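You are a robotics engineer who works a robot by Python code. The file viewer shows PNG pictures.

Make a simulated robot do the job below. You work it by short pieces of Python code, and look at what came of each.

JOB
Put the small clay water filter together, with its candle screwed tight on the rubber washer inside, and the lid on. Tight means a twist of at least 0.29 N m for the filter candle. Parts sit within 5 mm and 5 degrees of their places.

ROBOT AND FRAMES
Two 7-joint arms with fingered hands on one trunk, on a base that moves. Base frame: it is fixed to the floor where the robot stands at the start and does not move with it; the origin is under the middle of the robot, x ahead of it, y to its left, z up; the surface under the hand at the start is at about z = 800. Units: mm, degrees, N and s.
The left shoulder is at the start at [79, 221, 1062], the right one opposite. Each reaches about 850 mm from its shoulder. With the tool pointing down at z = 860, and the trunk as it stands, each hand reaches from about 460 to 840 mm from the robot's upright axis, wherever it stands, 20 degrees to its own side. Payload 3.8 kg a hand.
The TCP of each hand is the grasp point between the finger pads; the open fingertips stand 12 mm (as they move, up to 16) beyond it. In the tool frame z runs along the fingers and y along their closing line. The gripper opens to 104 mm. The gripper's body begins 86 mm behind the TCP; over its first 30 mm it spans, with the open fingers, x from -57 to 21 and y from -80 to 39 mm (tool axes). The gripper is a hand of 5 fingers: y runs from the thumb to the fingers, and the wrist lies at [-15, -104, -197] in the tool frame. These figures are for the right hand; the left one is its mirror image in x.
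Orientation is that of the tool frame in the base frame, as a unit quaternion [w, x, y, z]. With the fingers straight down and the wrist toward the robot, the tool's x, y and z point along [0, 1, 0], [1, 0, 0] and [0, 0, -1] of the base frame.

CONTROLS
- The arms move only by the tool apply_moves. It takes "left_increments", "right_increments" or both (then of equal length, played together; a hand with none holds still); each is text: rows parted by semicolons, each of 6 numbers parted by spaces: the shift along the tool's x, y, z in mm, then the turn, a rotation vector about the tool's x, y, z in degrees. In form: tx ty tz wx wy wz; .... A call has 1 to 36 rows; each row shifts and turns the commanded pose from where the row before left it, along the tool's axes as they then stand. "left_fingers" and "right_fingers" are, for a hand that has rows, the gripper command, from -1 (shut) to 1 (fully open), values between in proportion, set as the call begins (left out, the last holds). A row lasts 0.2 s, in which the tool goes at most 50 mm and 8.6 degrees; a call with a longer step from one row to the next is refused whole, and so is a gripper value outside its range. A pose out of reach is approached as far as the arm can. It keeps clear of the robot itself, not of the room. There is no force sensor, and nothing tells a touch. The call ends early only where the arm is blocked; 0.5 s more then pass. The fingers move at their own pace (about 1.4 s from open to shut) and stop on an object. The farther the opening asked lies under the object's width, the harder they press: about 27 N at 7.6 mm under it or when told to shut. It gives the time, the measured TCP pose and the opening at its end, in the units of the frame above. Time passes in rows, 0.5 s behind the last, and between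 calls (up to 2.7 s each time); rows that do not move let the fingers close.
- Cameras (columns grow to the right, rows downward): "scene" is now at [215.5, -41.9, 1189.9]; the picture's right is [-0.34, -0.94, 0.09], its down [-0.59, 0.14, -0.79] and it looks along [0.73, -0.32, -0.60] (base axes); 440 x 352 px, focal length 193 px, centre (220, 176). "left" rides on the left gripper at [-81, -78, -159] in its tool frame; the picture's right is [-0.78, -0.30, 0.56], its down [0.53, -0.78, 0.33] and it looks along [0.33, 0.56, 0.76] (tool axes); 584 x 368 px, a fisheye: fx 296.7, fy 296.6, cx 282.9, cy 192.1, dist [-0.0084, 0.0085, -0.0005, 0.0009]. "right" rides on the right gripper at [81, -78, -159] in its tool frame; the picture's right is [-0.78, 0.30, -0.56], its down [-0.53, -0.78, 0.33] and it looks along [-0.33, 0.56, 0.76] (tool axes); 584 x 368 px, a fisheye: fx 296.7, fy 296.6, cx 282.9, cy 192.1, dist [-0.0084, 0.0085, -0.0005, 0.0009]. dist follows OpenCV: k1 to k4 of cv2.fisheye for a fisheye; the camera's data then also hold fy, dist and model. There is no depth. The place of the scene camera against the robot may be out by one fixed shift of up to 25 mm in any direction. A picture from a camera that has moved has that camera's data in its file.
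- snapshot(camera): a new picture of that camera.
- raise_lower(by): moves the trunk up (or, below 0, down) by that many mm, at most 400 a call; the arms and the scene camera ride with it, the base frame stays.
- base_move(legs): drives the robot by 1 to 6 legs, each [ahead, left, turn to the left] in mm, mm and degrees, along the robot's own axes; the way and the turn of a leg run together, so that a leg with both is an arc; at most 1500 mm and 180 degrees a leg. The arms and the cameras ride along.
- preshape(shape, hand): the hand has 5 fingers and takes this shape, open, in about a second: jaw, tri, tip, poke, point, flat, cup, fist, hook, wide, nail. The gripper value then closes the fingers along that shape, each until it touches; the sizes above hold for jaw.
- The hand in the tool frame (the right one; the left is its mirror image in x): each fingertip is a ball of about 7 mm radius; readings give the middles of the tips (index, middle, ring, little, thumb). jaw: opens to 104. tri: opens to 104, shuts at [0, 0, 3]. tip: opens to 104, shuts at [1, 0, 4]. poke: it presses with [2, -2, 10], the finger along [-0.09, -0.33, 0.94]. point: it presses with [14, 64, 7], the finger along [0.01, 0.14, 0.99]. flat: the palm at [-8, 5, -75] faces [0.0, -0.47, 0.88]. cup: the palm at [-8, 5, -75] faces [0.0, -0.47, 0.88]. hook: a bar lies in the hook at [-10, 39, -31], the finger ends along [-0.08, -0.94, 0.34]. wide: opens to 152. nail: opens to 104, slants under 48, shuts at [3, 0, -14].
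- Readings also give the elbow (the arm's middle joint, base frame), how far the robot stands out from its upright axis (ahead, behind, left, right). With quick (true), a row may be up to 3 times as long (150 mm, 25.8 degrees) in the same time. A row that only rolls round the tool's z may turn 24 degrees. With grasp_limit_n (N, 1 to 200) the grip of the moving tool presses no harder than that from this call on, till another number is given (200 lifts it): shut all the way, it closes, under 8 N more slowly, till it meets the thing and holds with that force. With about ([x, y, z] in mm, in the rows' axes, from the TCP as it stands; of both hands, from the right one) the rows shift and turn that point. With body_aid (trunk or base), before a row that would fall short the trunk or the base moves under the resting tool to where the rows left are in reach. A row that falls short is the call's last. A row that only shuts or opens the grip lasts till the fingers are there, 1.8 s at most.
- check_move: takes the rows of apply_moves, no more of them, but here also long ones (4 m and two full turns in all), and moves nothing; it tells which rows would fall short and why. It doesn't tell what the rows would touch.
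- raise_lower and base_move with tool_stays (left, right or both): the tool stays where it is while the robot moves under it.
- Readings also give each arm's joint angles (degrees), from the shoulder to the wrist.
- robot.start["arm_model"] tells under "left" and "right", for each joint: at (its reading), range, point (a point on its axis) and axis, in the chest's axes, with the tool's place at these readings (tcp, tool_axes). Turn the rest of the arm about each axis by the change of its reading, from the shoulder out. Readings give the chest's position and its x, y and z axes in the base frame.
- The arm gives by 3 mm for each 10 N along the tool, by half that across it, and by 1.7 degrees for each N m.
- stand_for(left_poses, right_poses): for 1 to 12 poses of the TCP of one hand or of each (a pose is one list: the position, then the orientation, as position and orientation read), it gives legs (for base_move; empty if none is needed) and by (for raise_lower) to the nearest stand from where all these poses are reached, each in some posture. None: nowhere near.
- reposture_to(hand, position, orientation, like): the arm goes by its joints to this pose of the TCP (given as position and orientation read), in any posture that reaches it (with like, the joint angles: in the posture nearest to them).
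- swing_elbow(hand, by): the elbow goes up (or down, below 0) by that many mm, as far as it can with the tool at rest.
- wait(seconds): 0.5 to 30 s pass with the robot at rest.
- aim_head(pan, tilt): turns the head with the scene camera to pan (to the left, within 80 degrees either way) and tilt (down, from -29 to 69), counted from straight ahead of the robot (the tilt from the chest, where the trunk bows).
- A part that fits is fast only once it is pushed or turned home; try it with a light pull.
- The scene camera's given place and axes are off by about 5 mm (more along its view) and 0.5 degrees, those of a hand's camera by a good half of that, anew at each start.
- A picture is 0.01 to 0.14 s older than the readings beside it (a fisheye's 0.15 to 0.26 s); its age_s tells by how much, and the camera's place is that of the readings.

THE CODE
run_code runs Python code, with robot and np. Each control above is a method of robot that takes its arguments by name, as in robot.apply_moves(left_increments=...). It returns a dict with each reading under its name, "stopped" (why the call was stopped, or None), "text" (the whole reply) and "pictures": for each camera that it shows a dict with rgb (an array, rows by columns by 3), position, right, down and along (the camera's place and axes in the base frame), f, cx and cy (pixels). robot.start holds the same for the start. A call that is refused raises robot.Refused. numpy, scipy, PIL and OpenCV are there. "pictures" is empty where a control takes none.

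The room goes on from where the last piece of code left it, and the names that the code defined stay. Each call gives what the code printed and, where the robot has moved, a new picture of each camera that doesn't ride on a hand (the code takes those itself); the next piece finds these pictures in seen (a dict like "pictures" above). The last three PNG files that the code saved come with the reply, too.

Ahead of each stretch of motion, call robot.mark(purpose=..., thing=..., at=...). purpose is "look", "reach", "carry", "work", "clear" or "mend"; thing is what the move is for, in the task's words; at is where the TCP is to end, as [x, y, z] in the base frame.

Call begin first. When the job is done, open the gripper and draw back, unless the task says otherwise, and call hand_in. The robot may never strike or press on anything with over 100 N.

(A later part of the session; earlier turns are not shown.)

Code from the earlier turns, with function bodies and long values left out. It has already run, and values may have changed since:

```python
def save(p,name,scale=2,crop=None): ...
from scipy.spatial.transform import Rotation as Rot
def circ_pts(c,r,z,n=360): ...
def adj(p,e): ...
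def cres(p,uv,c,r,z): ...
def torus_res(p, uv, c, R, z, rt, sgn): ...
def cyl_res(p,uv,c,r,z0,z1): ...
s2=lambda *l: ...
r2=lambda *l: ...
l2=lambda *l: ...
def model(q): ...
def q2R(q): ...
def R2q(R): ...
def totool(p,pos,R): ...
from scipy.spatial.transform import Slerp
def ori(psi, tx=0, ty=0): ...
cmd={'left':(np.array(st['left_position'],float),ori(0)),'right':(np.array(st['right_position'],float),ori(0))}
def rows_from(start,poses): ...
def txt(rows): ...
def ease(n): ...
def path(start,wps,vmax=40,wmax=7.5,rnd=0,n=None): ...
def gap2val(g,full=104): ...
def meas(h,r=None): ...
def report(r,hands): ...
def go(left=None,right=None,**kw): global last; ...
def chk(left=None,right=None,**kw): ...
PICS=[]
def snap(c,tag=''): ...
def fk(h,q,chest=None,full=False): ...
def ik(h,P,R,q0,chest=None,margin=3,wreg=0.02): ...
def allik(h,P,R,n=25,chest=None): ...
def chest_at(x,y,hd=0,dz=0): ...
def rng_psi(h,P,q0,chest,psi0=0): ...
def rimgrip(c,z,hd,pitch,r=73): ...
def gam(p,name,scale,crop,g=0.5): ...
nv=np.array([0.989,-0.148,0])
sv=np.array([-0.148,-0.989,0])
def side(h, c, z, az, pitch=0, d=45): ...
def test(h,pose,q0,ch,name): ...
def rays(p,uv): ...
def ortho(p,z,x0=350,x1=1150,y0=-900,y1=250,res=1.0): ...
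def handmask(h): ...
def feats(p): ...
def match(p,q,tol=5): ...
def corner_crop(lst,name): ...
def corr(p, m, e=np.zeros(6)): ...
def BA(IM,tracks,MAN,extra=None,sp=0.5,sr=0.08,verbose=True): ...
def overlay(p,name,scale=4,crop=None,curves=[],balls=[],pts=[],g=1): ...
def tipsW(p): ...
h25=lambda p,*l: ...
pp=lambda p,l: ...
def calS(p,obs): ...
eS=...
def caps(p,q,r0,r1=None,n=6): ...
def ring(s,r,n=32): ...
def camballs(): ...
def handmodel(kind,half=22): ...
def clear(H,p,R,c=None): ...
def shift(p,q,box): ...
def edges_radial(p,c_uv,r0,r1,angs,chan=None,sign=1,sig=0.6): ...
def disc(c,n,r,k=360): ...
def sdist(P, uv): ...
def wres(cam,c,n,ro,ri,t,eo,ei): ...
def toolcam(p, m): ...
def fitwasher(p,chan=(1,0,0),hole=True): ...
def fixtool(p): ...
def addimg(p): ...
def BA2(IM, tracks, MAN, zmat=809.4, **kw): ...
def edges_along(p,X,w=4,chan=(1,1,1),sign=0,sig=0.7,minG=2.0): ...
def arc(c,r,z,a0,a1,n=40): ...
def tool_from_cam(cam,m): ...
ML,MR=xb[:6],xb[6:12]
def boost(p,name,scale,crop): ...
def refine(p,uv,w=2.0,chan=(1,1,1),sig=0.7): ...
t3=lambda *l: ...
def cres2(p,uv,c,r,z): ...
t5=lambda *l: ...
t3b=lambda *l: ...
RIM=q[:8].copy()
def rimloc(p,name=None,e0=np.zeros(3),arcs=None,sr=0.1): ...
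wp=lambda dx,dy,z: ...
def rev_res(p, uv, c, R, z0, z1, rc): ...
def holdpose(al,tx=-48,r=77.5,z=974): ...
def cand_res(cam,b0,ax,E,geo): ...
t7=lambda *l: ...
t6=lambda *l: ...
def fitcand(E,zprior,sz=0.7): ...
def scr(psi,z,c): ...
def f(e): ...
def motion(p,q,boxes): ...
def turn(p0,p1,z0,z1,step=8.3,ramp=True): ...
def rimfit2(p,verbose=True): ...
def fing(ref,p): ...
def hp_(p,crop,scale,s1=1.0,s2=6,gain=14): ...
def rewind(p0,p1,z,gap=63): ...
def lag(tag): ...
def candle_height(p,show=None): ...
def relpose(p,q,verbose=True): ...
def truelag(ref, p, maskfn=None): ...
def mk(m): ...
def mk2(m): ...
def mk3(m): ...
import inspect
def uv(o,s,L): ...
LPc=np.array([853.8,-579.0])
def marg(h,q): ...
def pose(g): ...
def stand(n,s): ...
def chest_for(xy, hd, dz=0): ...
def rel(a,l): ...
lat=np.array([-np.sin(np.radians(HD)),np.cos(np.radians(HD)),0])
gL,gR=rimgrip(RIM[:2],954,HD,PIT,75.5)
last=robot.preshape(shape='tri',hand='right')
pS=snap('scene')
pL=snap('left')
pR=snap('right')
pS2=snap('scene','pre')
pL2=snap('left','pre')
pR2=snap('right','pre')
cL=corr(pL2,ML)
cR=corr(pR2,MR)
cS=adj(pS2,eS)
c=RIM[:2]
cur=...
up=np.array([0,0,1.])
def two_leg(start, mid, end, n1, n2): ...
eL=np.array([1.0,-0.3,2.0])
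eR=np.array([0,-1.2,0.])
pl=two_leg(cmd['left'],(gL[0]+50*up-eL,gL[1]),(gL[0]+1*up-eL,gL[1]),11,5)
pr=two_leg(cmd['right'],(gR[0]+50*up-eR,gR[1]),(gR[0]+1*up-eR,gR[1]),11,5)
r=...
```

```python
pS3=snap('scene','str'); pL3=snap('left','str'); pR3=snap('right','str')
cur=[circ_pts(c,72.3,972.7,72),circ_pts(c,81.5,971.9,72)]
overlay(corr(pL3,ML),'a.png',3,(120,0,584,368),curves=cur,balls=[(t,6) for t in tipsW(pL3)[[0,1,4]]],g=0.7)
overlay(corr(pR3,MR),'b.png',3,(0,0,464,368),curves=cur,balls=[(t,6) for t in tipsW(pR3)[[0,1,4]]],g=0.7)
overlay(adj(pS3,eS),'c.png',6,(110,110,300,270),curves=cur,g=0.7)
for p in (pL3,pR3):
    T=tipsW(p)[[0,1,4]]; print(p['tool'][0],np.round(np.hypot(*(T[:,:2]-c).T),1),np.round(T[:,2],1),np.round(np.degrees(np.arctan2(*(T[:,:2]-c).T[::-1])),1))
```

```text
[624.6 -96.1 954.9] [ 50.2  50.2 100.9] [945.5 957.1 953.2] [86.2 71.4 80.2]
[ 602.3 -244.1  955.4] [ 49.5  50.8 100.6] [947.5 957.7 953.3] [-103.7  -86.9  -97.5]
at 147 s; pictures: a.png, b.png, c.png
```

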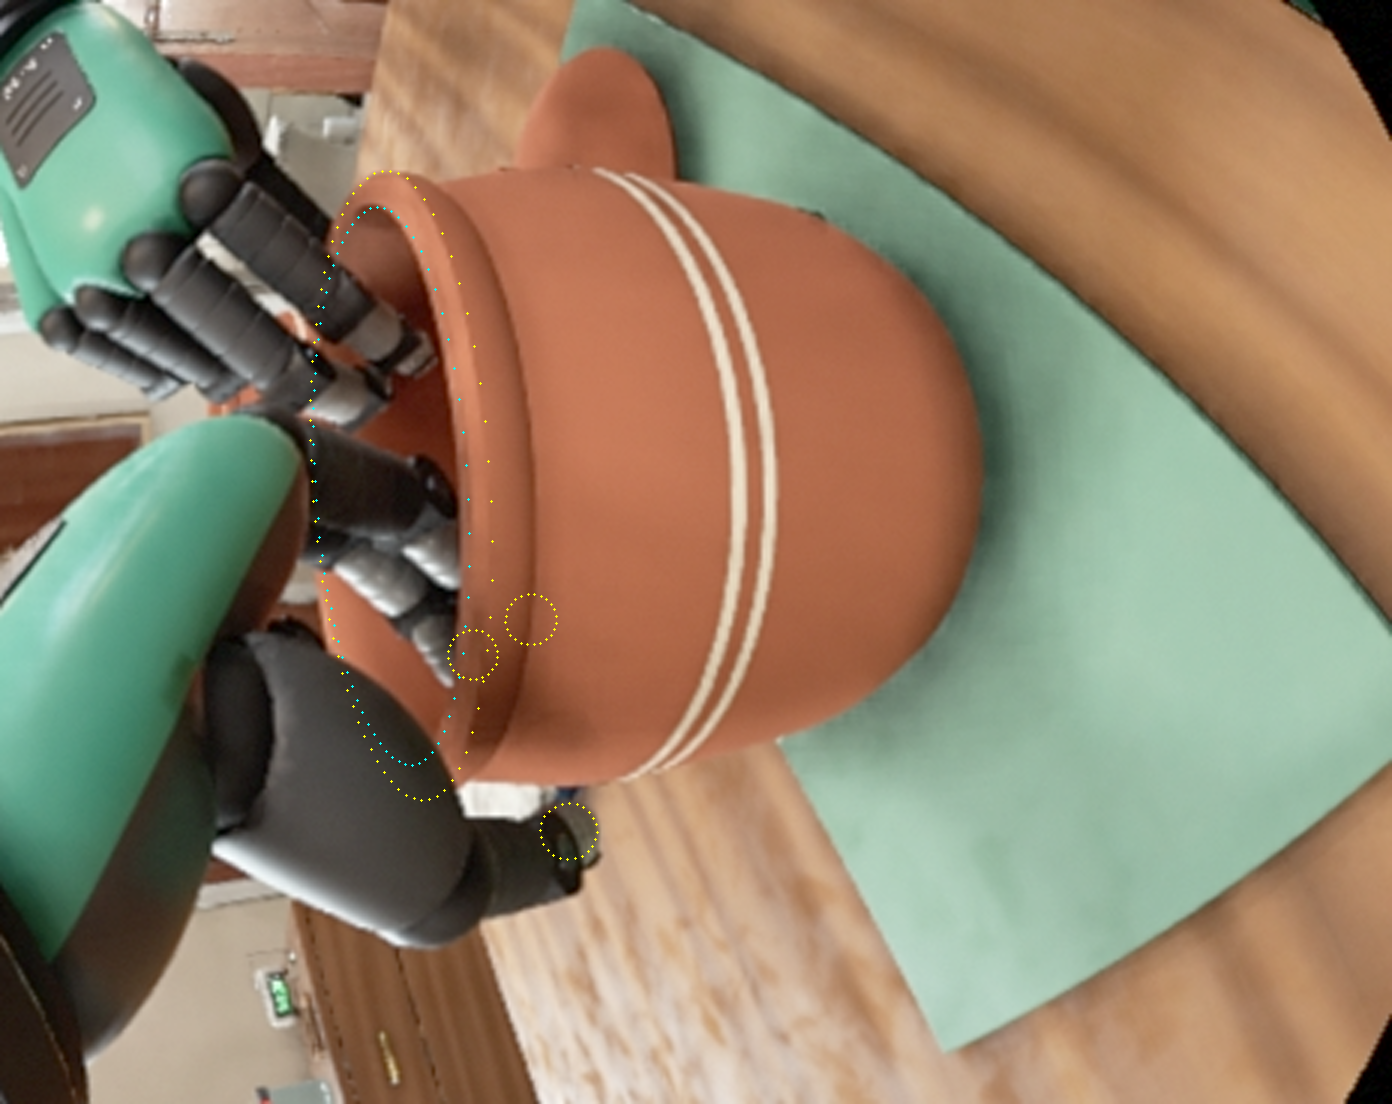

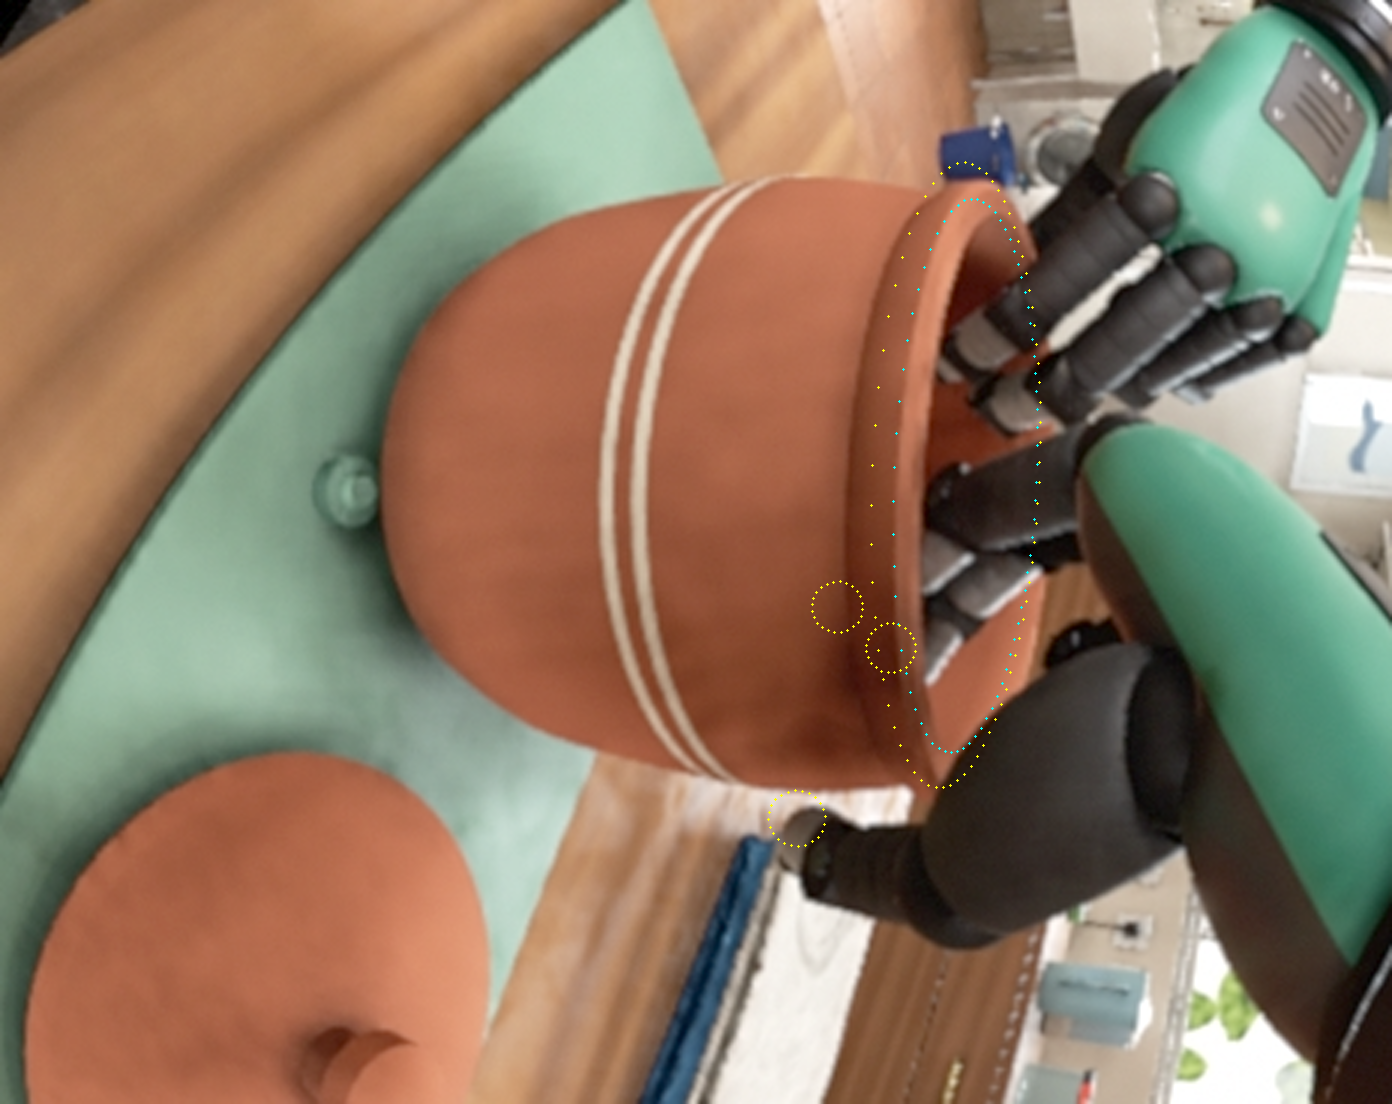

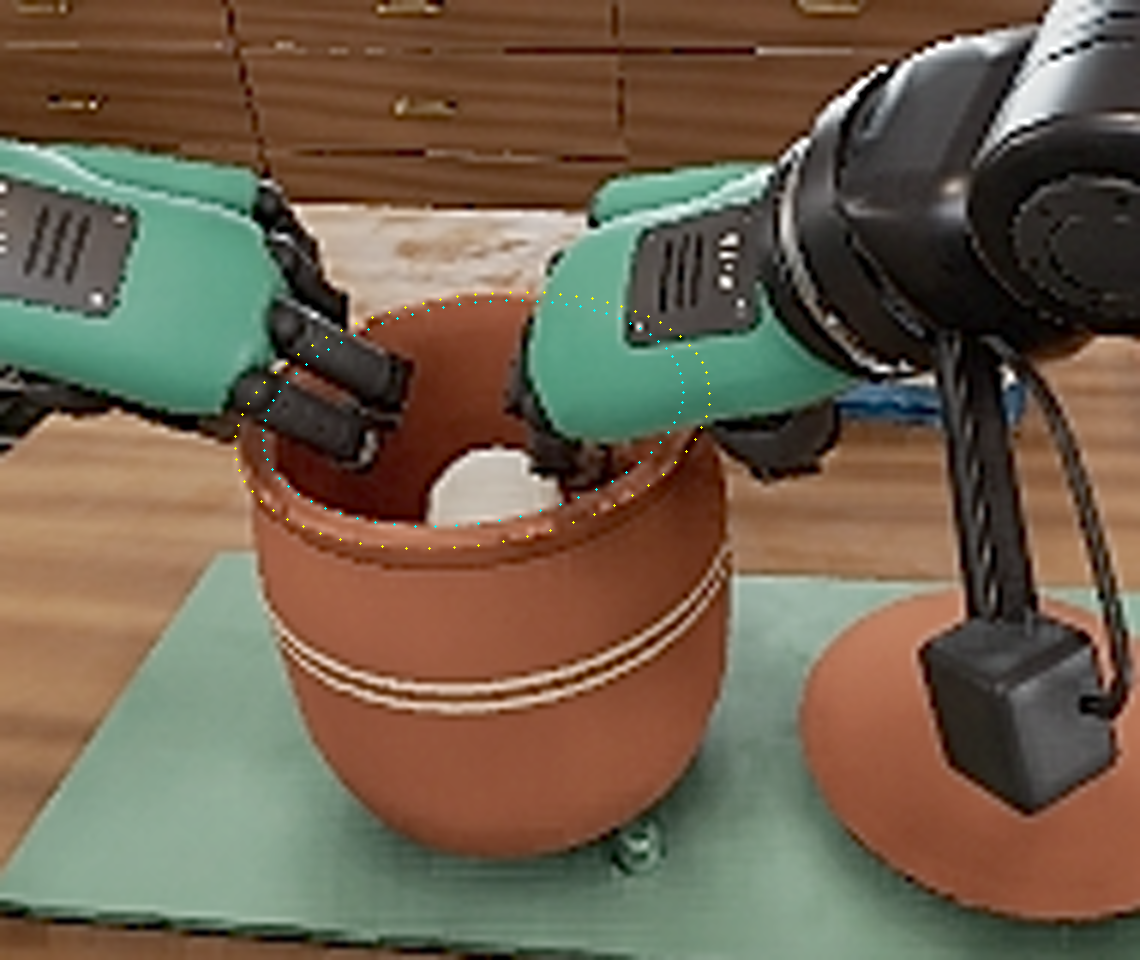

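```python
a=(cmd['left'][0]+1.3*lat,cmd['left'][1]); b=(cmd['right'][0]-1.2*lat,cmd['right'][1])
r=go(left=[a]*5,right=[b]*5,left_fingers=-1,right_fingers=-1,grasp_limit_n=200)
```

```text
t 148.8 stopped None chest [95.6, -242.6, 1072.4] base [53.5, -237.7, -8.5]
left [625.1 -93.9 953.8] err [ 1.3 -0.3  0.8] rot err(base) [0.55, 0.18, -0.34] gap 2.1 
  tips [[-9.5, 9.8, 4.3], [9.4, 11.5, 4.1], [24.7, -8.0, -55.3], [35.7, -7.7, -62.3], [0.0, -9.5, 3.9]] 
  q [127.6, 80.9, -105.6, 118.5, 110.6, -44.7, -72.0] elbow [278.7, 237.7, 1085.6]
right [ 600.6 -244.9  955.5] err [-1.5 -0.4  0.5] rot err(base) [0.31, 0.13, 0.31] gap 0.0 
  tips [[9.2, 9.4, 3.6], [-8.9, 9.7, 5.3], [-24.6, -6.8, -54.9], [-36.5, -7.9, -60.9], [-0.5, -9.6, 4.4]] 
  q [87.6, 26.7, -64.3, 111.6, 56.6, -66.0, -23.5] elbow [346.6, -613.4, 996.2]
at 149 s; pictures: scene
```

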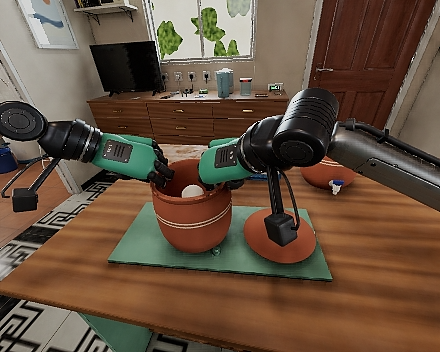

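```python
pS4=snap('scene','grip'); pL4=snap('left','grip'); pR4=snap('right','grip')
overlay(corr(pL4,ML),'a.png',3,(120,0,584,368),curves=cur,balls=[(t,6) for t in tipsW(pL4)[[0,1,4]]],g=0.7)
overlay(corr(pR4,MR),'b.png',3,(0,0,464,368),curves=cur,balls=[(t,6) for t in tipsW(pR4)[[0,1,4]]],g=0.7)
for p in (pL4,pR4):
    T=tipsW(p)[[0,1,4]]; print(p['tool'][0],np.round(np.hypot(*(T[:,:2]-c).T),1),np.round(T[:,2],1),np.round(np.degrees(np.arctan2(*(T[:,:2]-c).T[::-1])),1))
```

```text
[625.1 -93.9 953.8] [67.3 66.1 86.4] [944.3 956.6 950.9] [85.2 72.7 79.6]
[ 600.6 -244.9  955.5] [67.  66.9 85.7] [946.9 957.2 952.4] [-104.   -91.1  -97.4]
at 149 s; pictures: a.png, b.png
```

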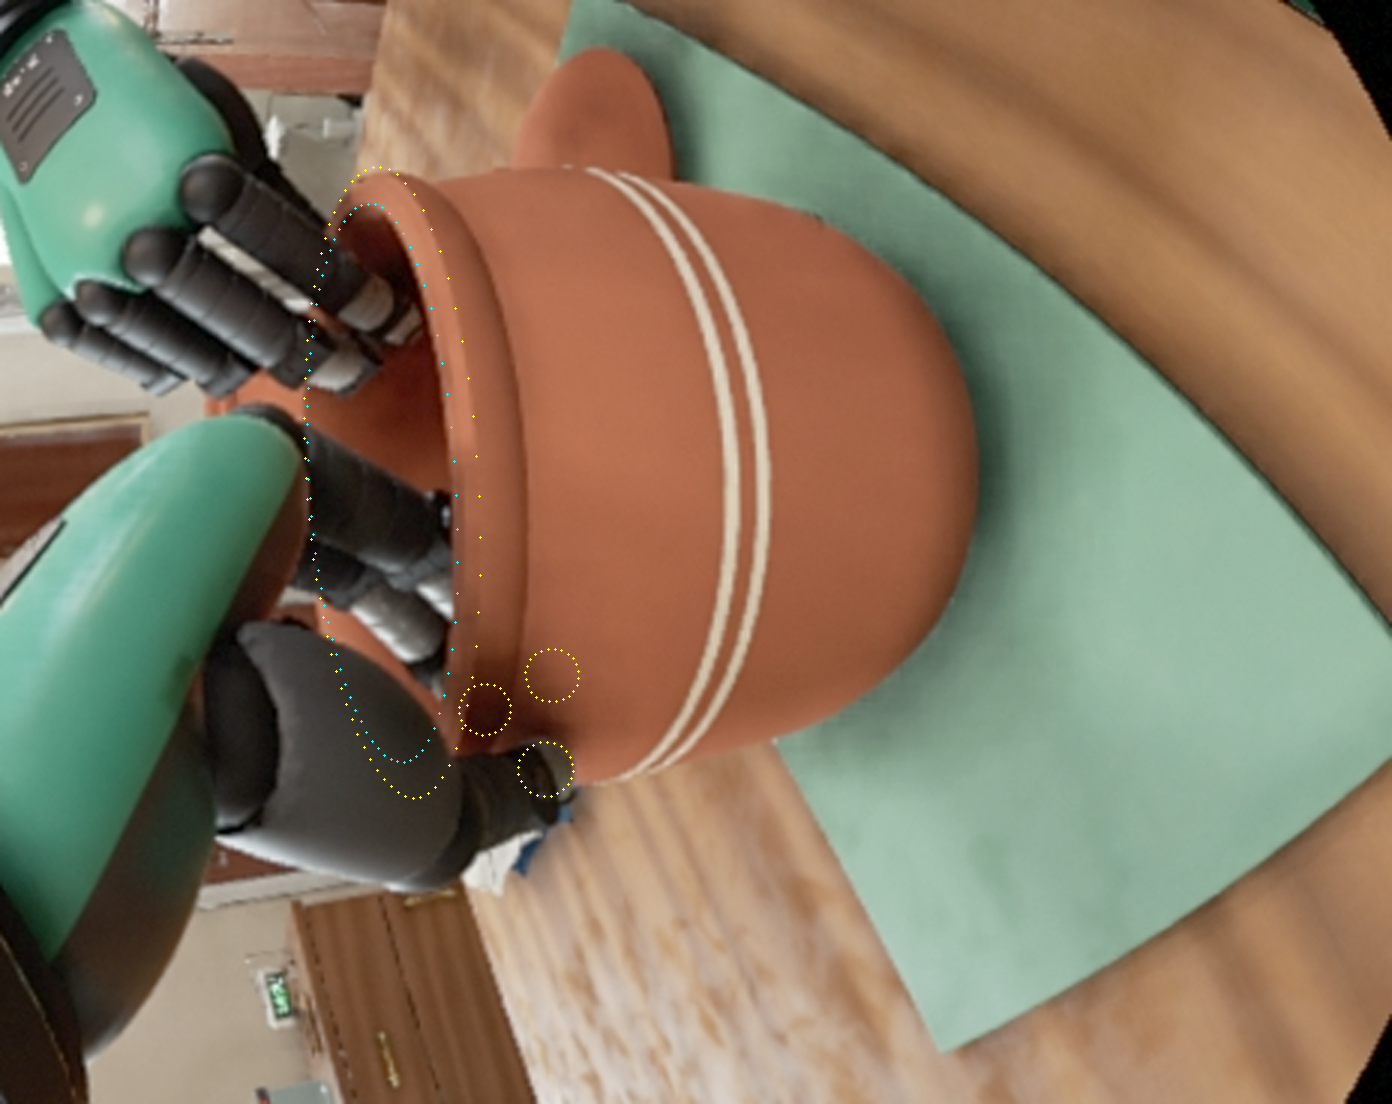

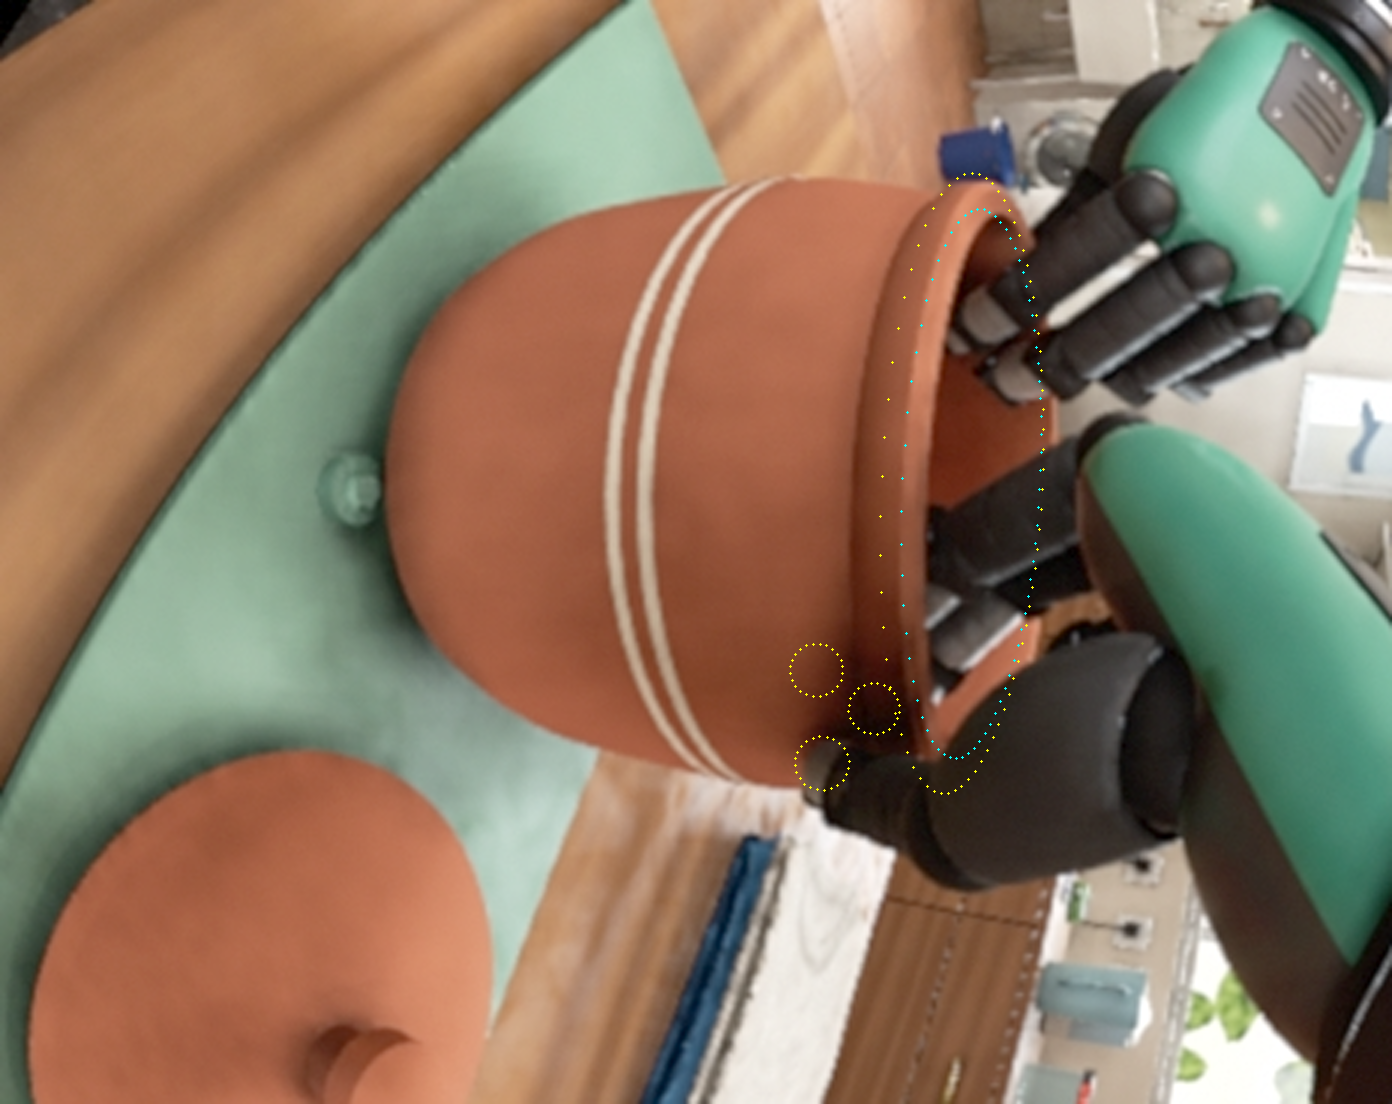

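```python
G0={h:cmd[h] for h in cmd}
robot.mark(purpose="carry",thing="upper pot",at=[864,-503,1102])
def both(wps,vmax=30,rnd=0,n=None):
    pl=path(cmd['left'],[(cmd['left'][0]+np.array(w,float),cmd['left'][1]) for w in wps],vmax=vmax,rnd=rnd,n=n)
    d=cmd['right'][0]-cmd['left'][0]
    return pl,[(p+d,cmd['right'][1]) for p,_ in pl]
pl,pr=both([[0,0,27]],vmax=6.5)
r=go(left=pl,right=pr)
```

```text
t 151.4 stopped None chest [97.1, -243.8, 1072.4] base [53.5, -237.7, -8.5]
left [623.8 -94.5 982. ] err [ 0.  -0.9  2. ] rot err(base) [0.49, 0.33, -0.49] gap 0.7 
  tips [[-6.6, 8.4, 3.9], [9.7, 11.1, 3.1], [24.8, -3.5, -65.9], [37.0, -5.8, -71.2], [-0.1, -6.2, 2.8]] 
  q [129.3, 80.3, -102.6, 117.7, 112.2, -48.6, -70.6] elbow [278.9, 239.3, 1089.2]
right [ 602.8 -245.   984.1] err [ 0.7 -0.5  2.1] rot err(base) [0.29, 0.24, 0.05] gap 0.0 
  tips [[14.3, 5.9, 3.2], [-6.6, 7.2, 4.6], [-24.7, -4.4, -66.5], [-36.8, -5.7, -70.2], [3.8, -8.6, 2.0]] 
  q [90.5, 25.4, -62.1, 110.3, 59.6, -68.7, -23.9] elbow [354.0, -609.1, 1012.3]
at 151 s; pictures: scene
```

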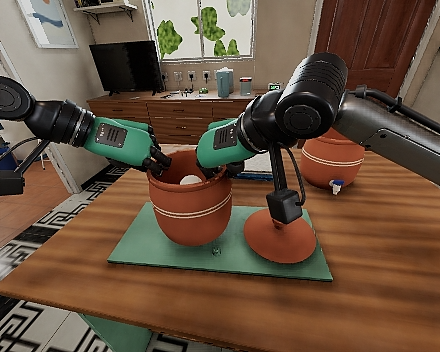

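```python
pS5=snap('scene','lift'); pL5=snap('left','lift'); pR5=snap('right','lift')
def blend(p,q,name,scale=2,crop=None):
    g=lambda a:np.uint8(255*(a['rgb'].mean(2)/255)**0.6)
    im=np.dstack([g(p),g(q),g(q)]); save({'rgb':im},name,scale,crop)
blend(pL4,pL5,'a.png',3,(120,0,584,368)); blend(pR4,pR5,'b.png',3,(0,0,464,368)); gam(pS5,'c.png',6,(110,110,300,270),0.7)
```

```text
at 151 s; pictures: a.png, b.png, c.png
```

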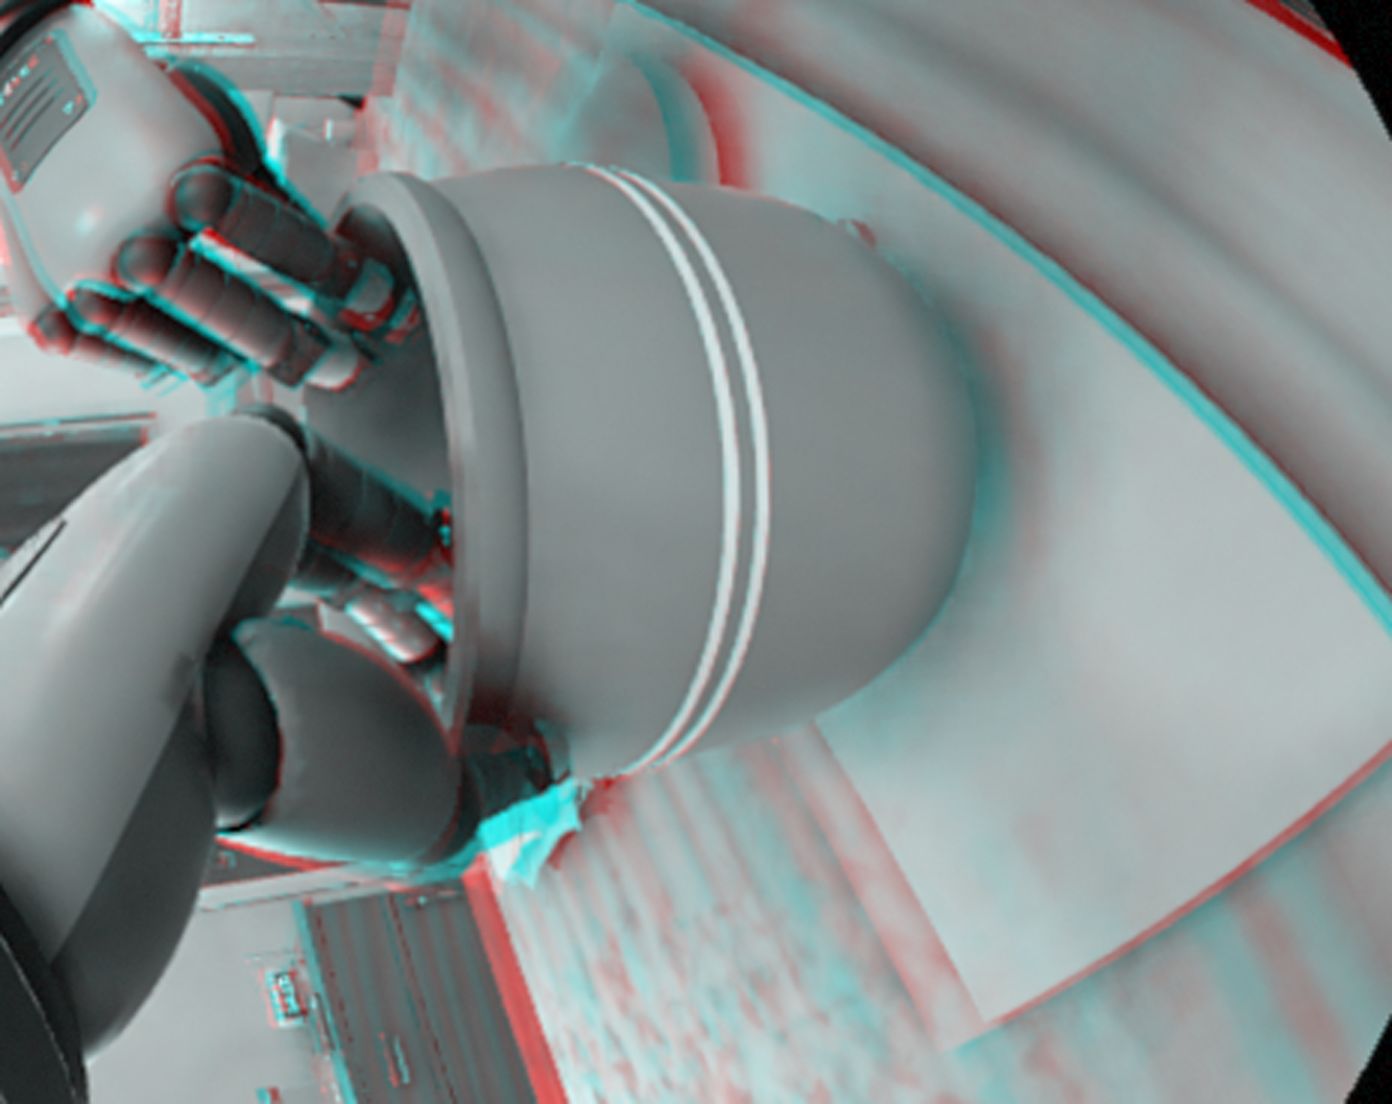

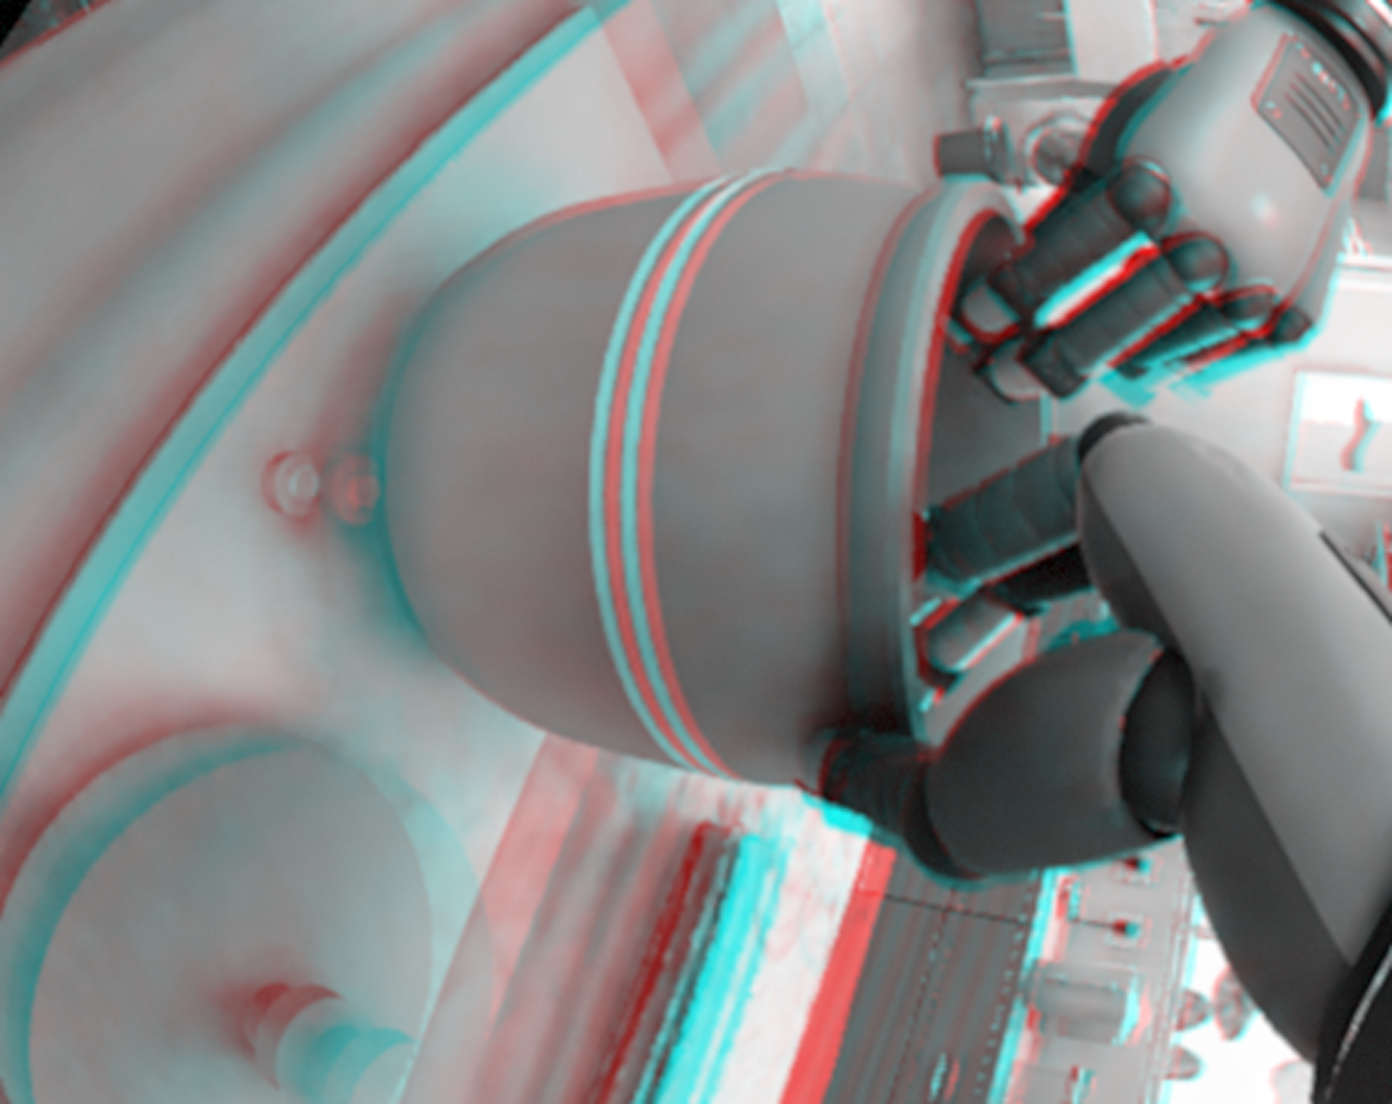

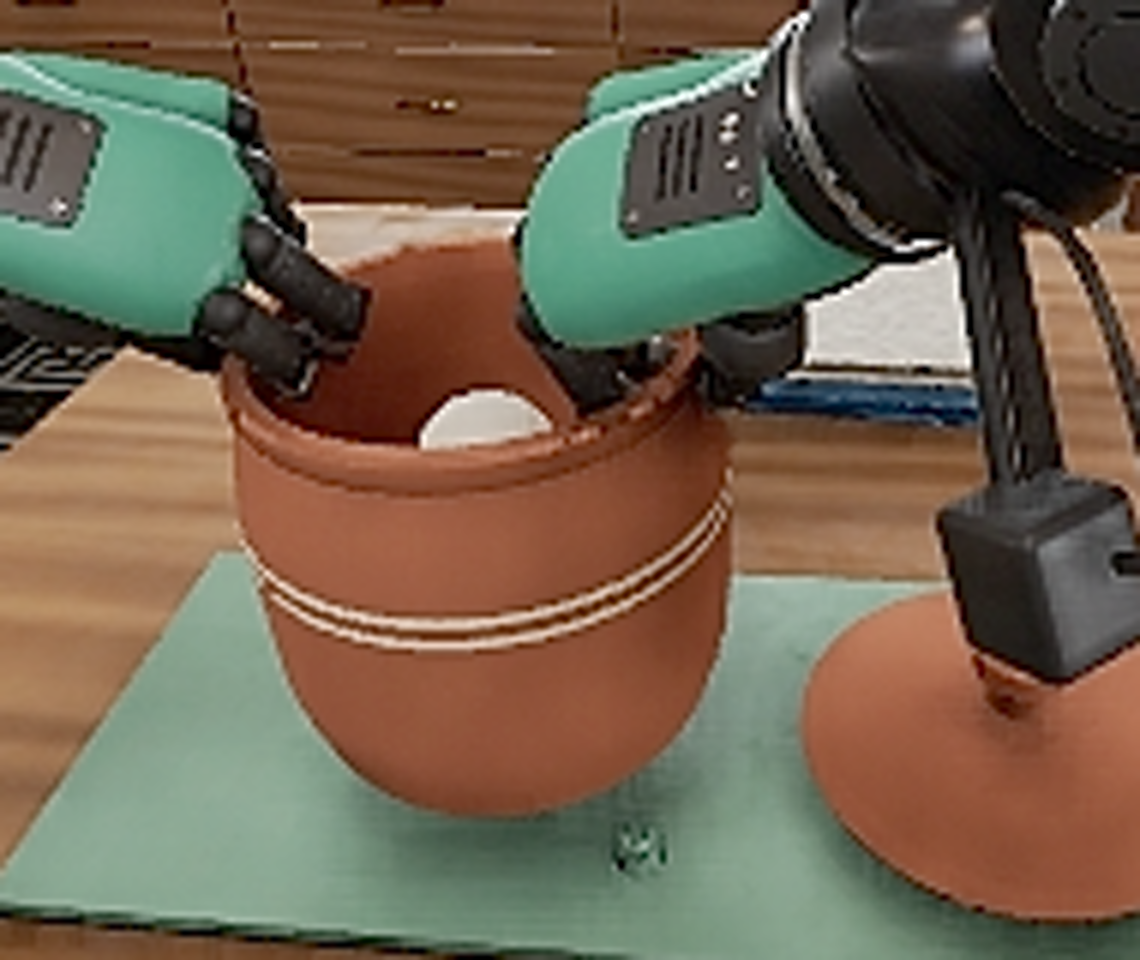

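```python
last=robot.wait(seconds=1.0); report(last,['left','right'])
pS6=snap('scene','lift'); pL6=snap('left','lift'); pR6=snap('right','lift')
for nm,(p,q,box) in {'L band':(pL5,pL6,(330,70,400,230)),'L rim':(pL5,pL6,(240,70,300,150)),'R band':(pR5,pR6,(185,80,240,230)),'R rim':(pR5,pR6,(275,80,305,180))}.items():
    try: print(nm,shift(p,q,box))
    except Exception as e: print(nm,e)
blend(pL5,pL6,'a.png',3,(120,0,584,368)); blend(pR5,pR6,'b.png',3,(0,0,464,368))
```

```text
t 152.4 stopped None chest [97.3, -243.8, 1072.4] base [53.5, -237.7, -8.5]
left [623.3 -94.5 981.5] err [-0.5 -0.9  1.5] rot err(base) [0.49, 0.33, -0.49] gap 0.6 
  tips [[-6.6, 8.4, 3.9], [10.2, 10.7, 4.2], [24.8, -3.5, -65.9], [37.0, -5.8, -71.2], [-0.1, -6.2, 2.8]] 
  q [129.3, 80.3, -102.6, 117.6, 112.2, -48.6, -70.7] elbow [278.9, 239.3, 1089.2]
right [ 602.  -246.4  981.4] err [-0.1 -1.9 -0.6] rot err(base) [0.35, 0.23, 0.2] gap 0.0 
  tips [[11.3, 6.3, 4.1], [-7.2, 7.8, 4.7], [-24.7, -4.4, -66.5], [-36.8, -5.7, -70.2], [3.8, -8.6, 2.0]] 
  q [90.4, 25.5, -62.2, 110.4, 59.6, -68.7, -23.9] elbow [355.5, -611.1, 1011.8]
L band ([0.16, -0.68], 0.995)
L rim ([0.25, -0.39], 0.995)
R band ([1.34, 0.94], 0.994)
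R rim ([0.78, 0.66], 0.984)
at 152 s; pictures: scene, a.png, b.png
```

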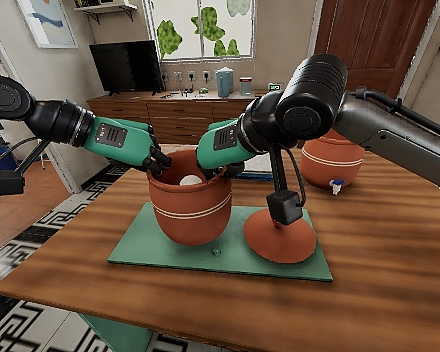

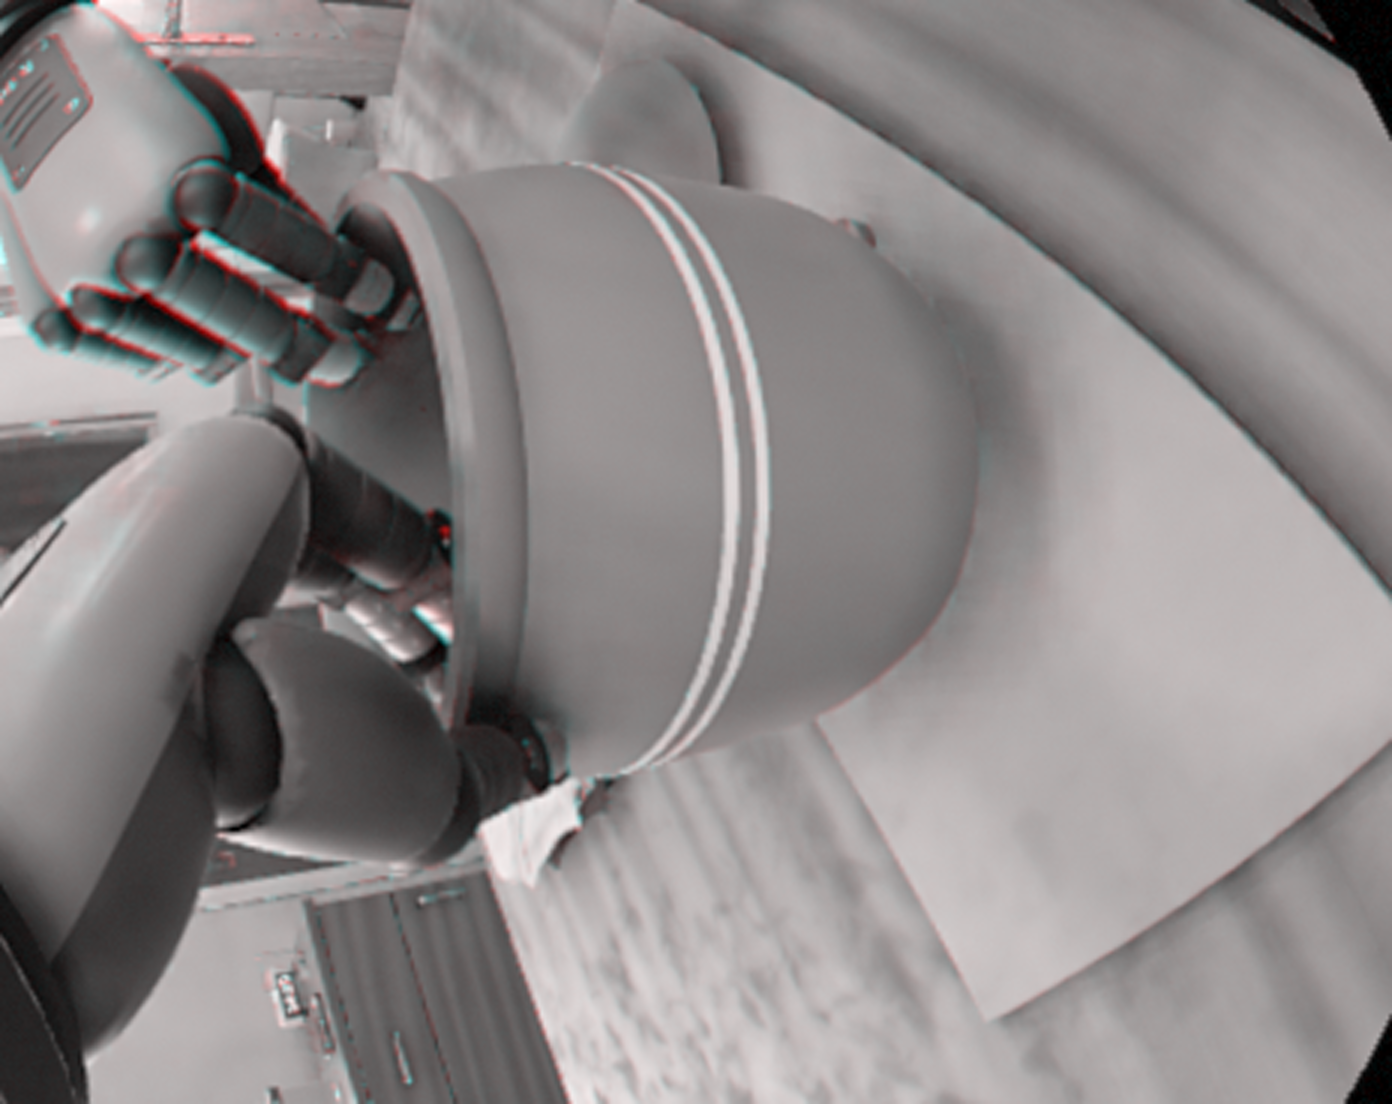

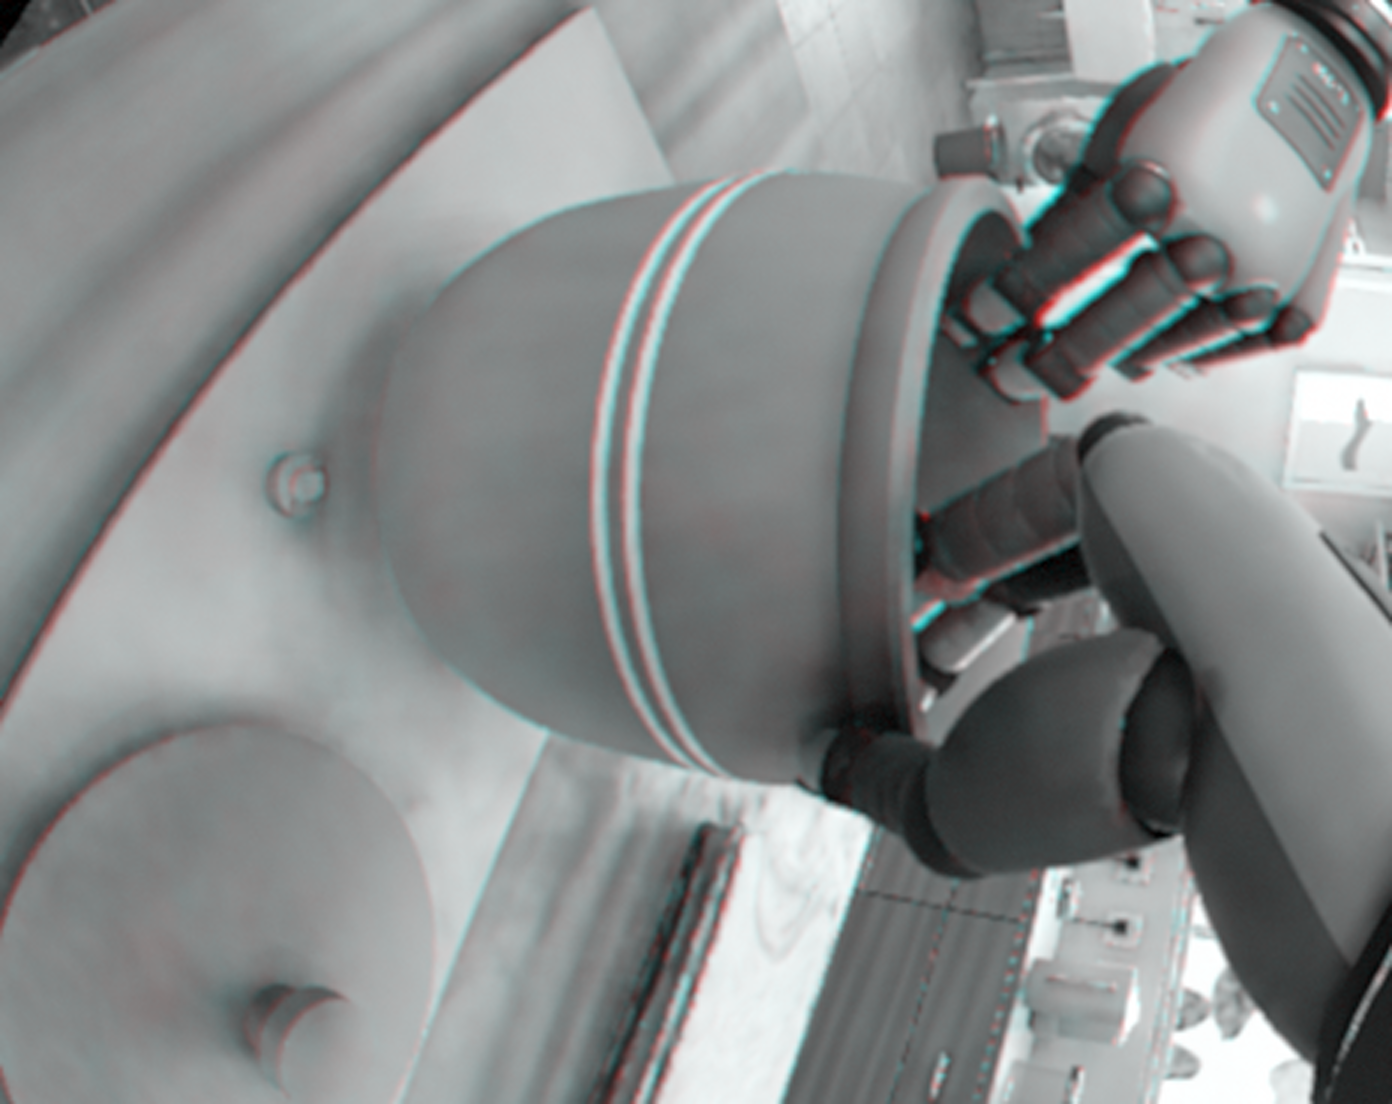

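```python
S2=stand(206,410); print(S2, (LPc-S2)@nv[:2], -(LPc-S2)@sv[:2])
tgt=rel((LPc-S2)@nv[:2],-(LPc-S2)@sv[:2]); d=np.r_[tgt-RIM[:2],190-27]; print(d)
pl,pr=both([[0,0,55],[d[0]*0.45,d[1]*0.45,135],d],vmax=24,rnd=1.5); print(len(pl))
r=chk(left=pl,right=pr)
foot=np.array([np.r_[S2+a*nv[:2]+b*sv[:2],z] for a,b,z in [(260,-300,0),(260,300,0),(-380,300,0),(-380,-300,0)]])
edge=np.vstack([np.linspace(foot[i],foot[(i+1)%4],30) for i in range(4)])
overlay(PICS[0],'a.png',3,None,curves=[edge[((edge-PICS[0]['position'])@PICS[0]['along'])>100]],g=0.6)
overlay(PICS[3],'b.png',2,None,curves=[edge],g=0.6)
overlay(PICS[21],'c.png',2,None,curves=[edge],g=0.6)
```

```text
[ 143.1 -436. ] 724.0950499999999 -36.25835
[ 150.8 -210.8  163. ]
17
every row is in reach
left fingertips at the last pose, as now bent (base frame): [[771.0, -315.0, 1137.0], [783.0, -320.0, 1147.0], [752.0, -300.0, 1211.0], [758.0, -300.0, 1222.0], [777.0, -302.0, 1142.0]]
right fingertips at the last pose, as now bent (base frame): [[748.0, -449.0, 1134.0], [763.0, -450.0, 1146.0], [730.0, -457.0, 1212.0], [736.0, -460.0, 1223.0], [752.0, -464.0, 1141.0]]
at 152 s; pictures: scene, a.png, b.png, c.png
```

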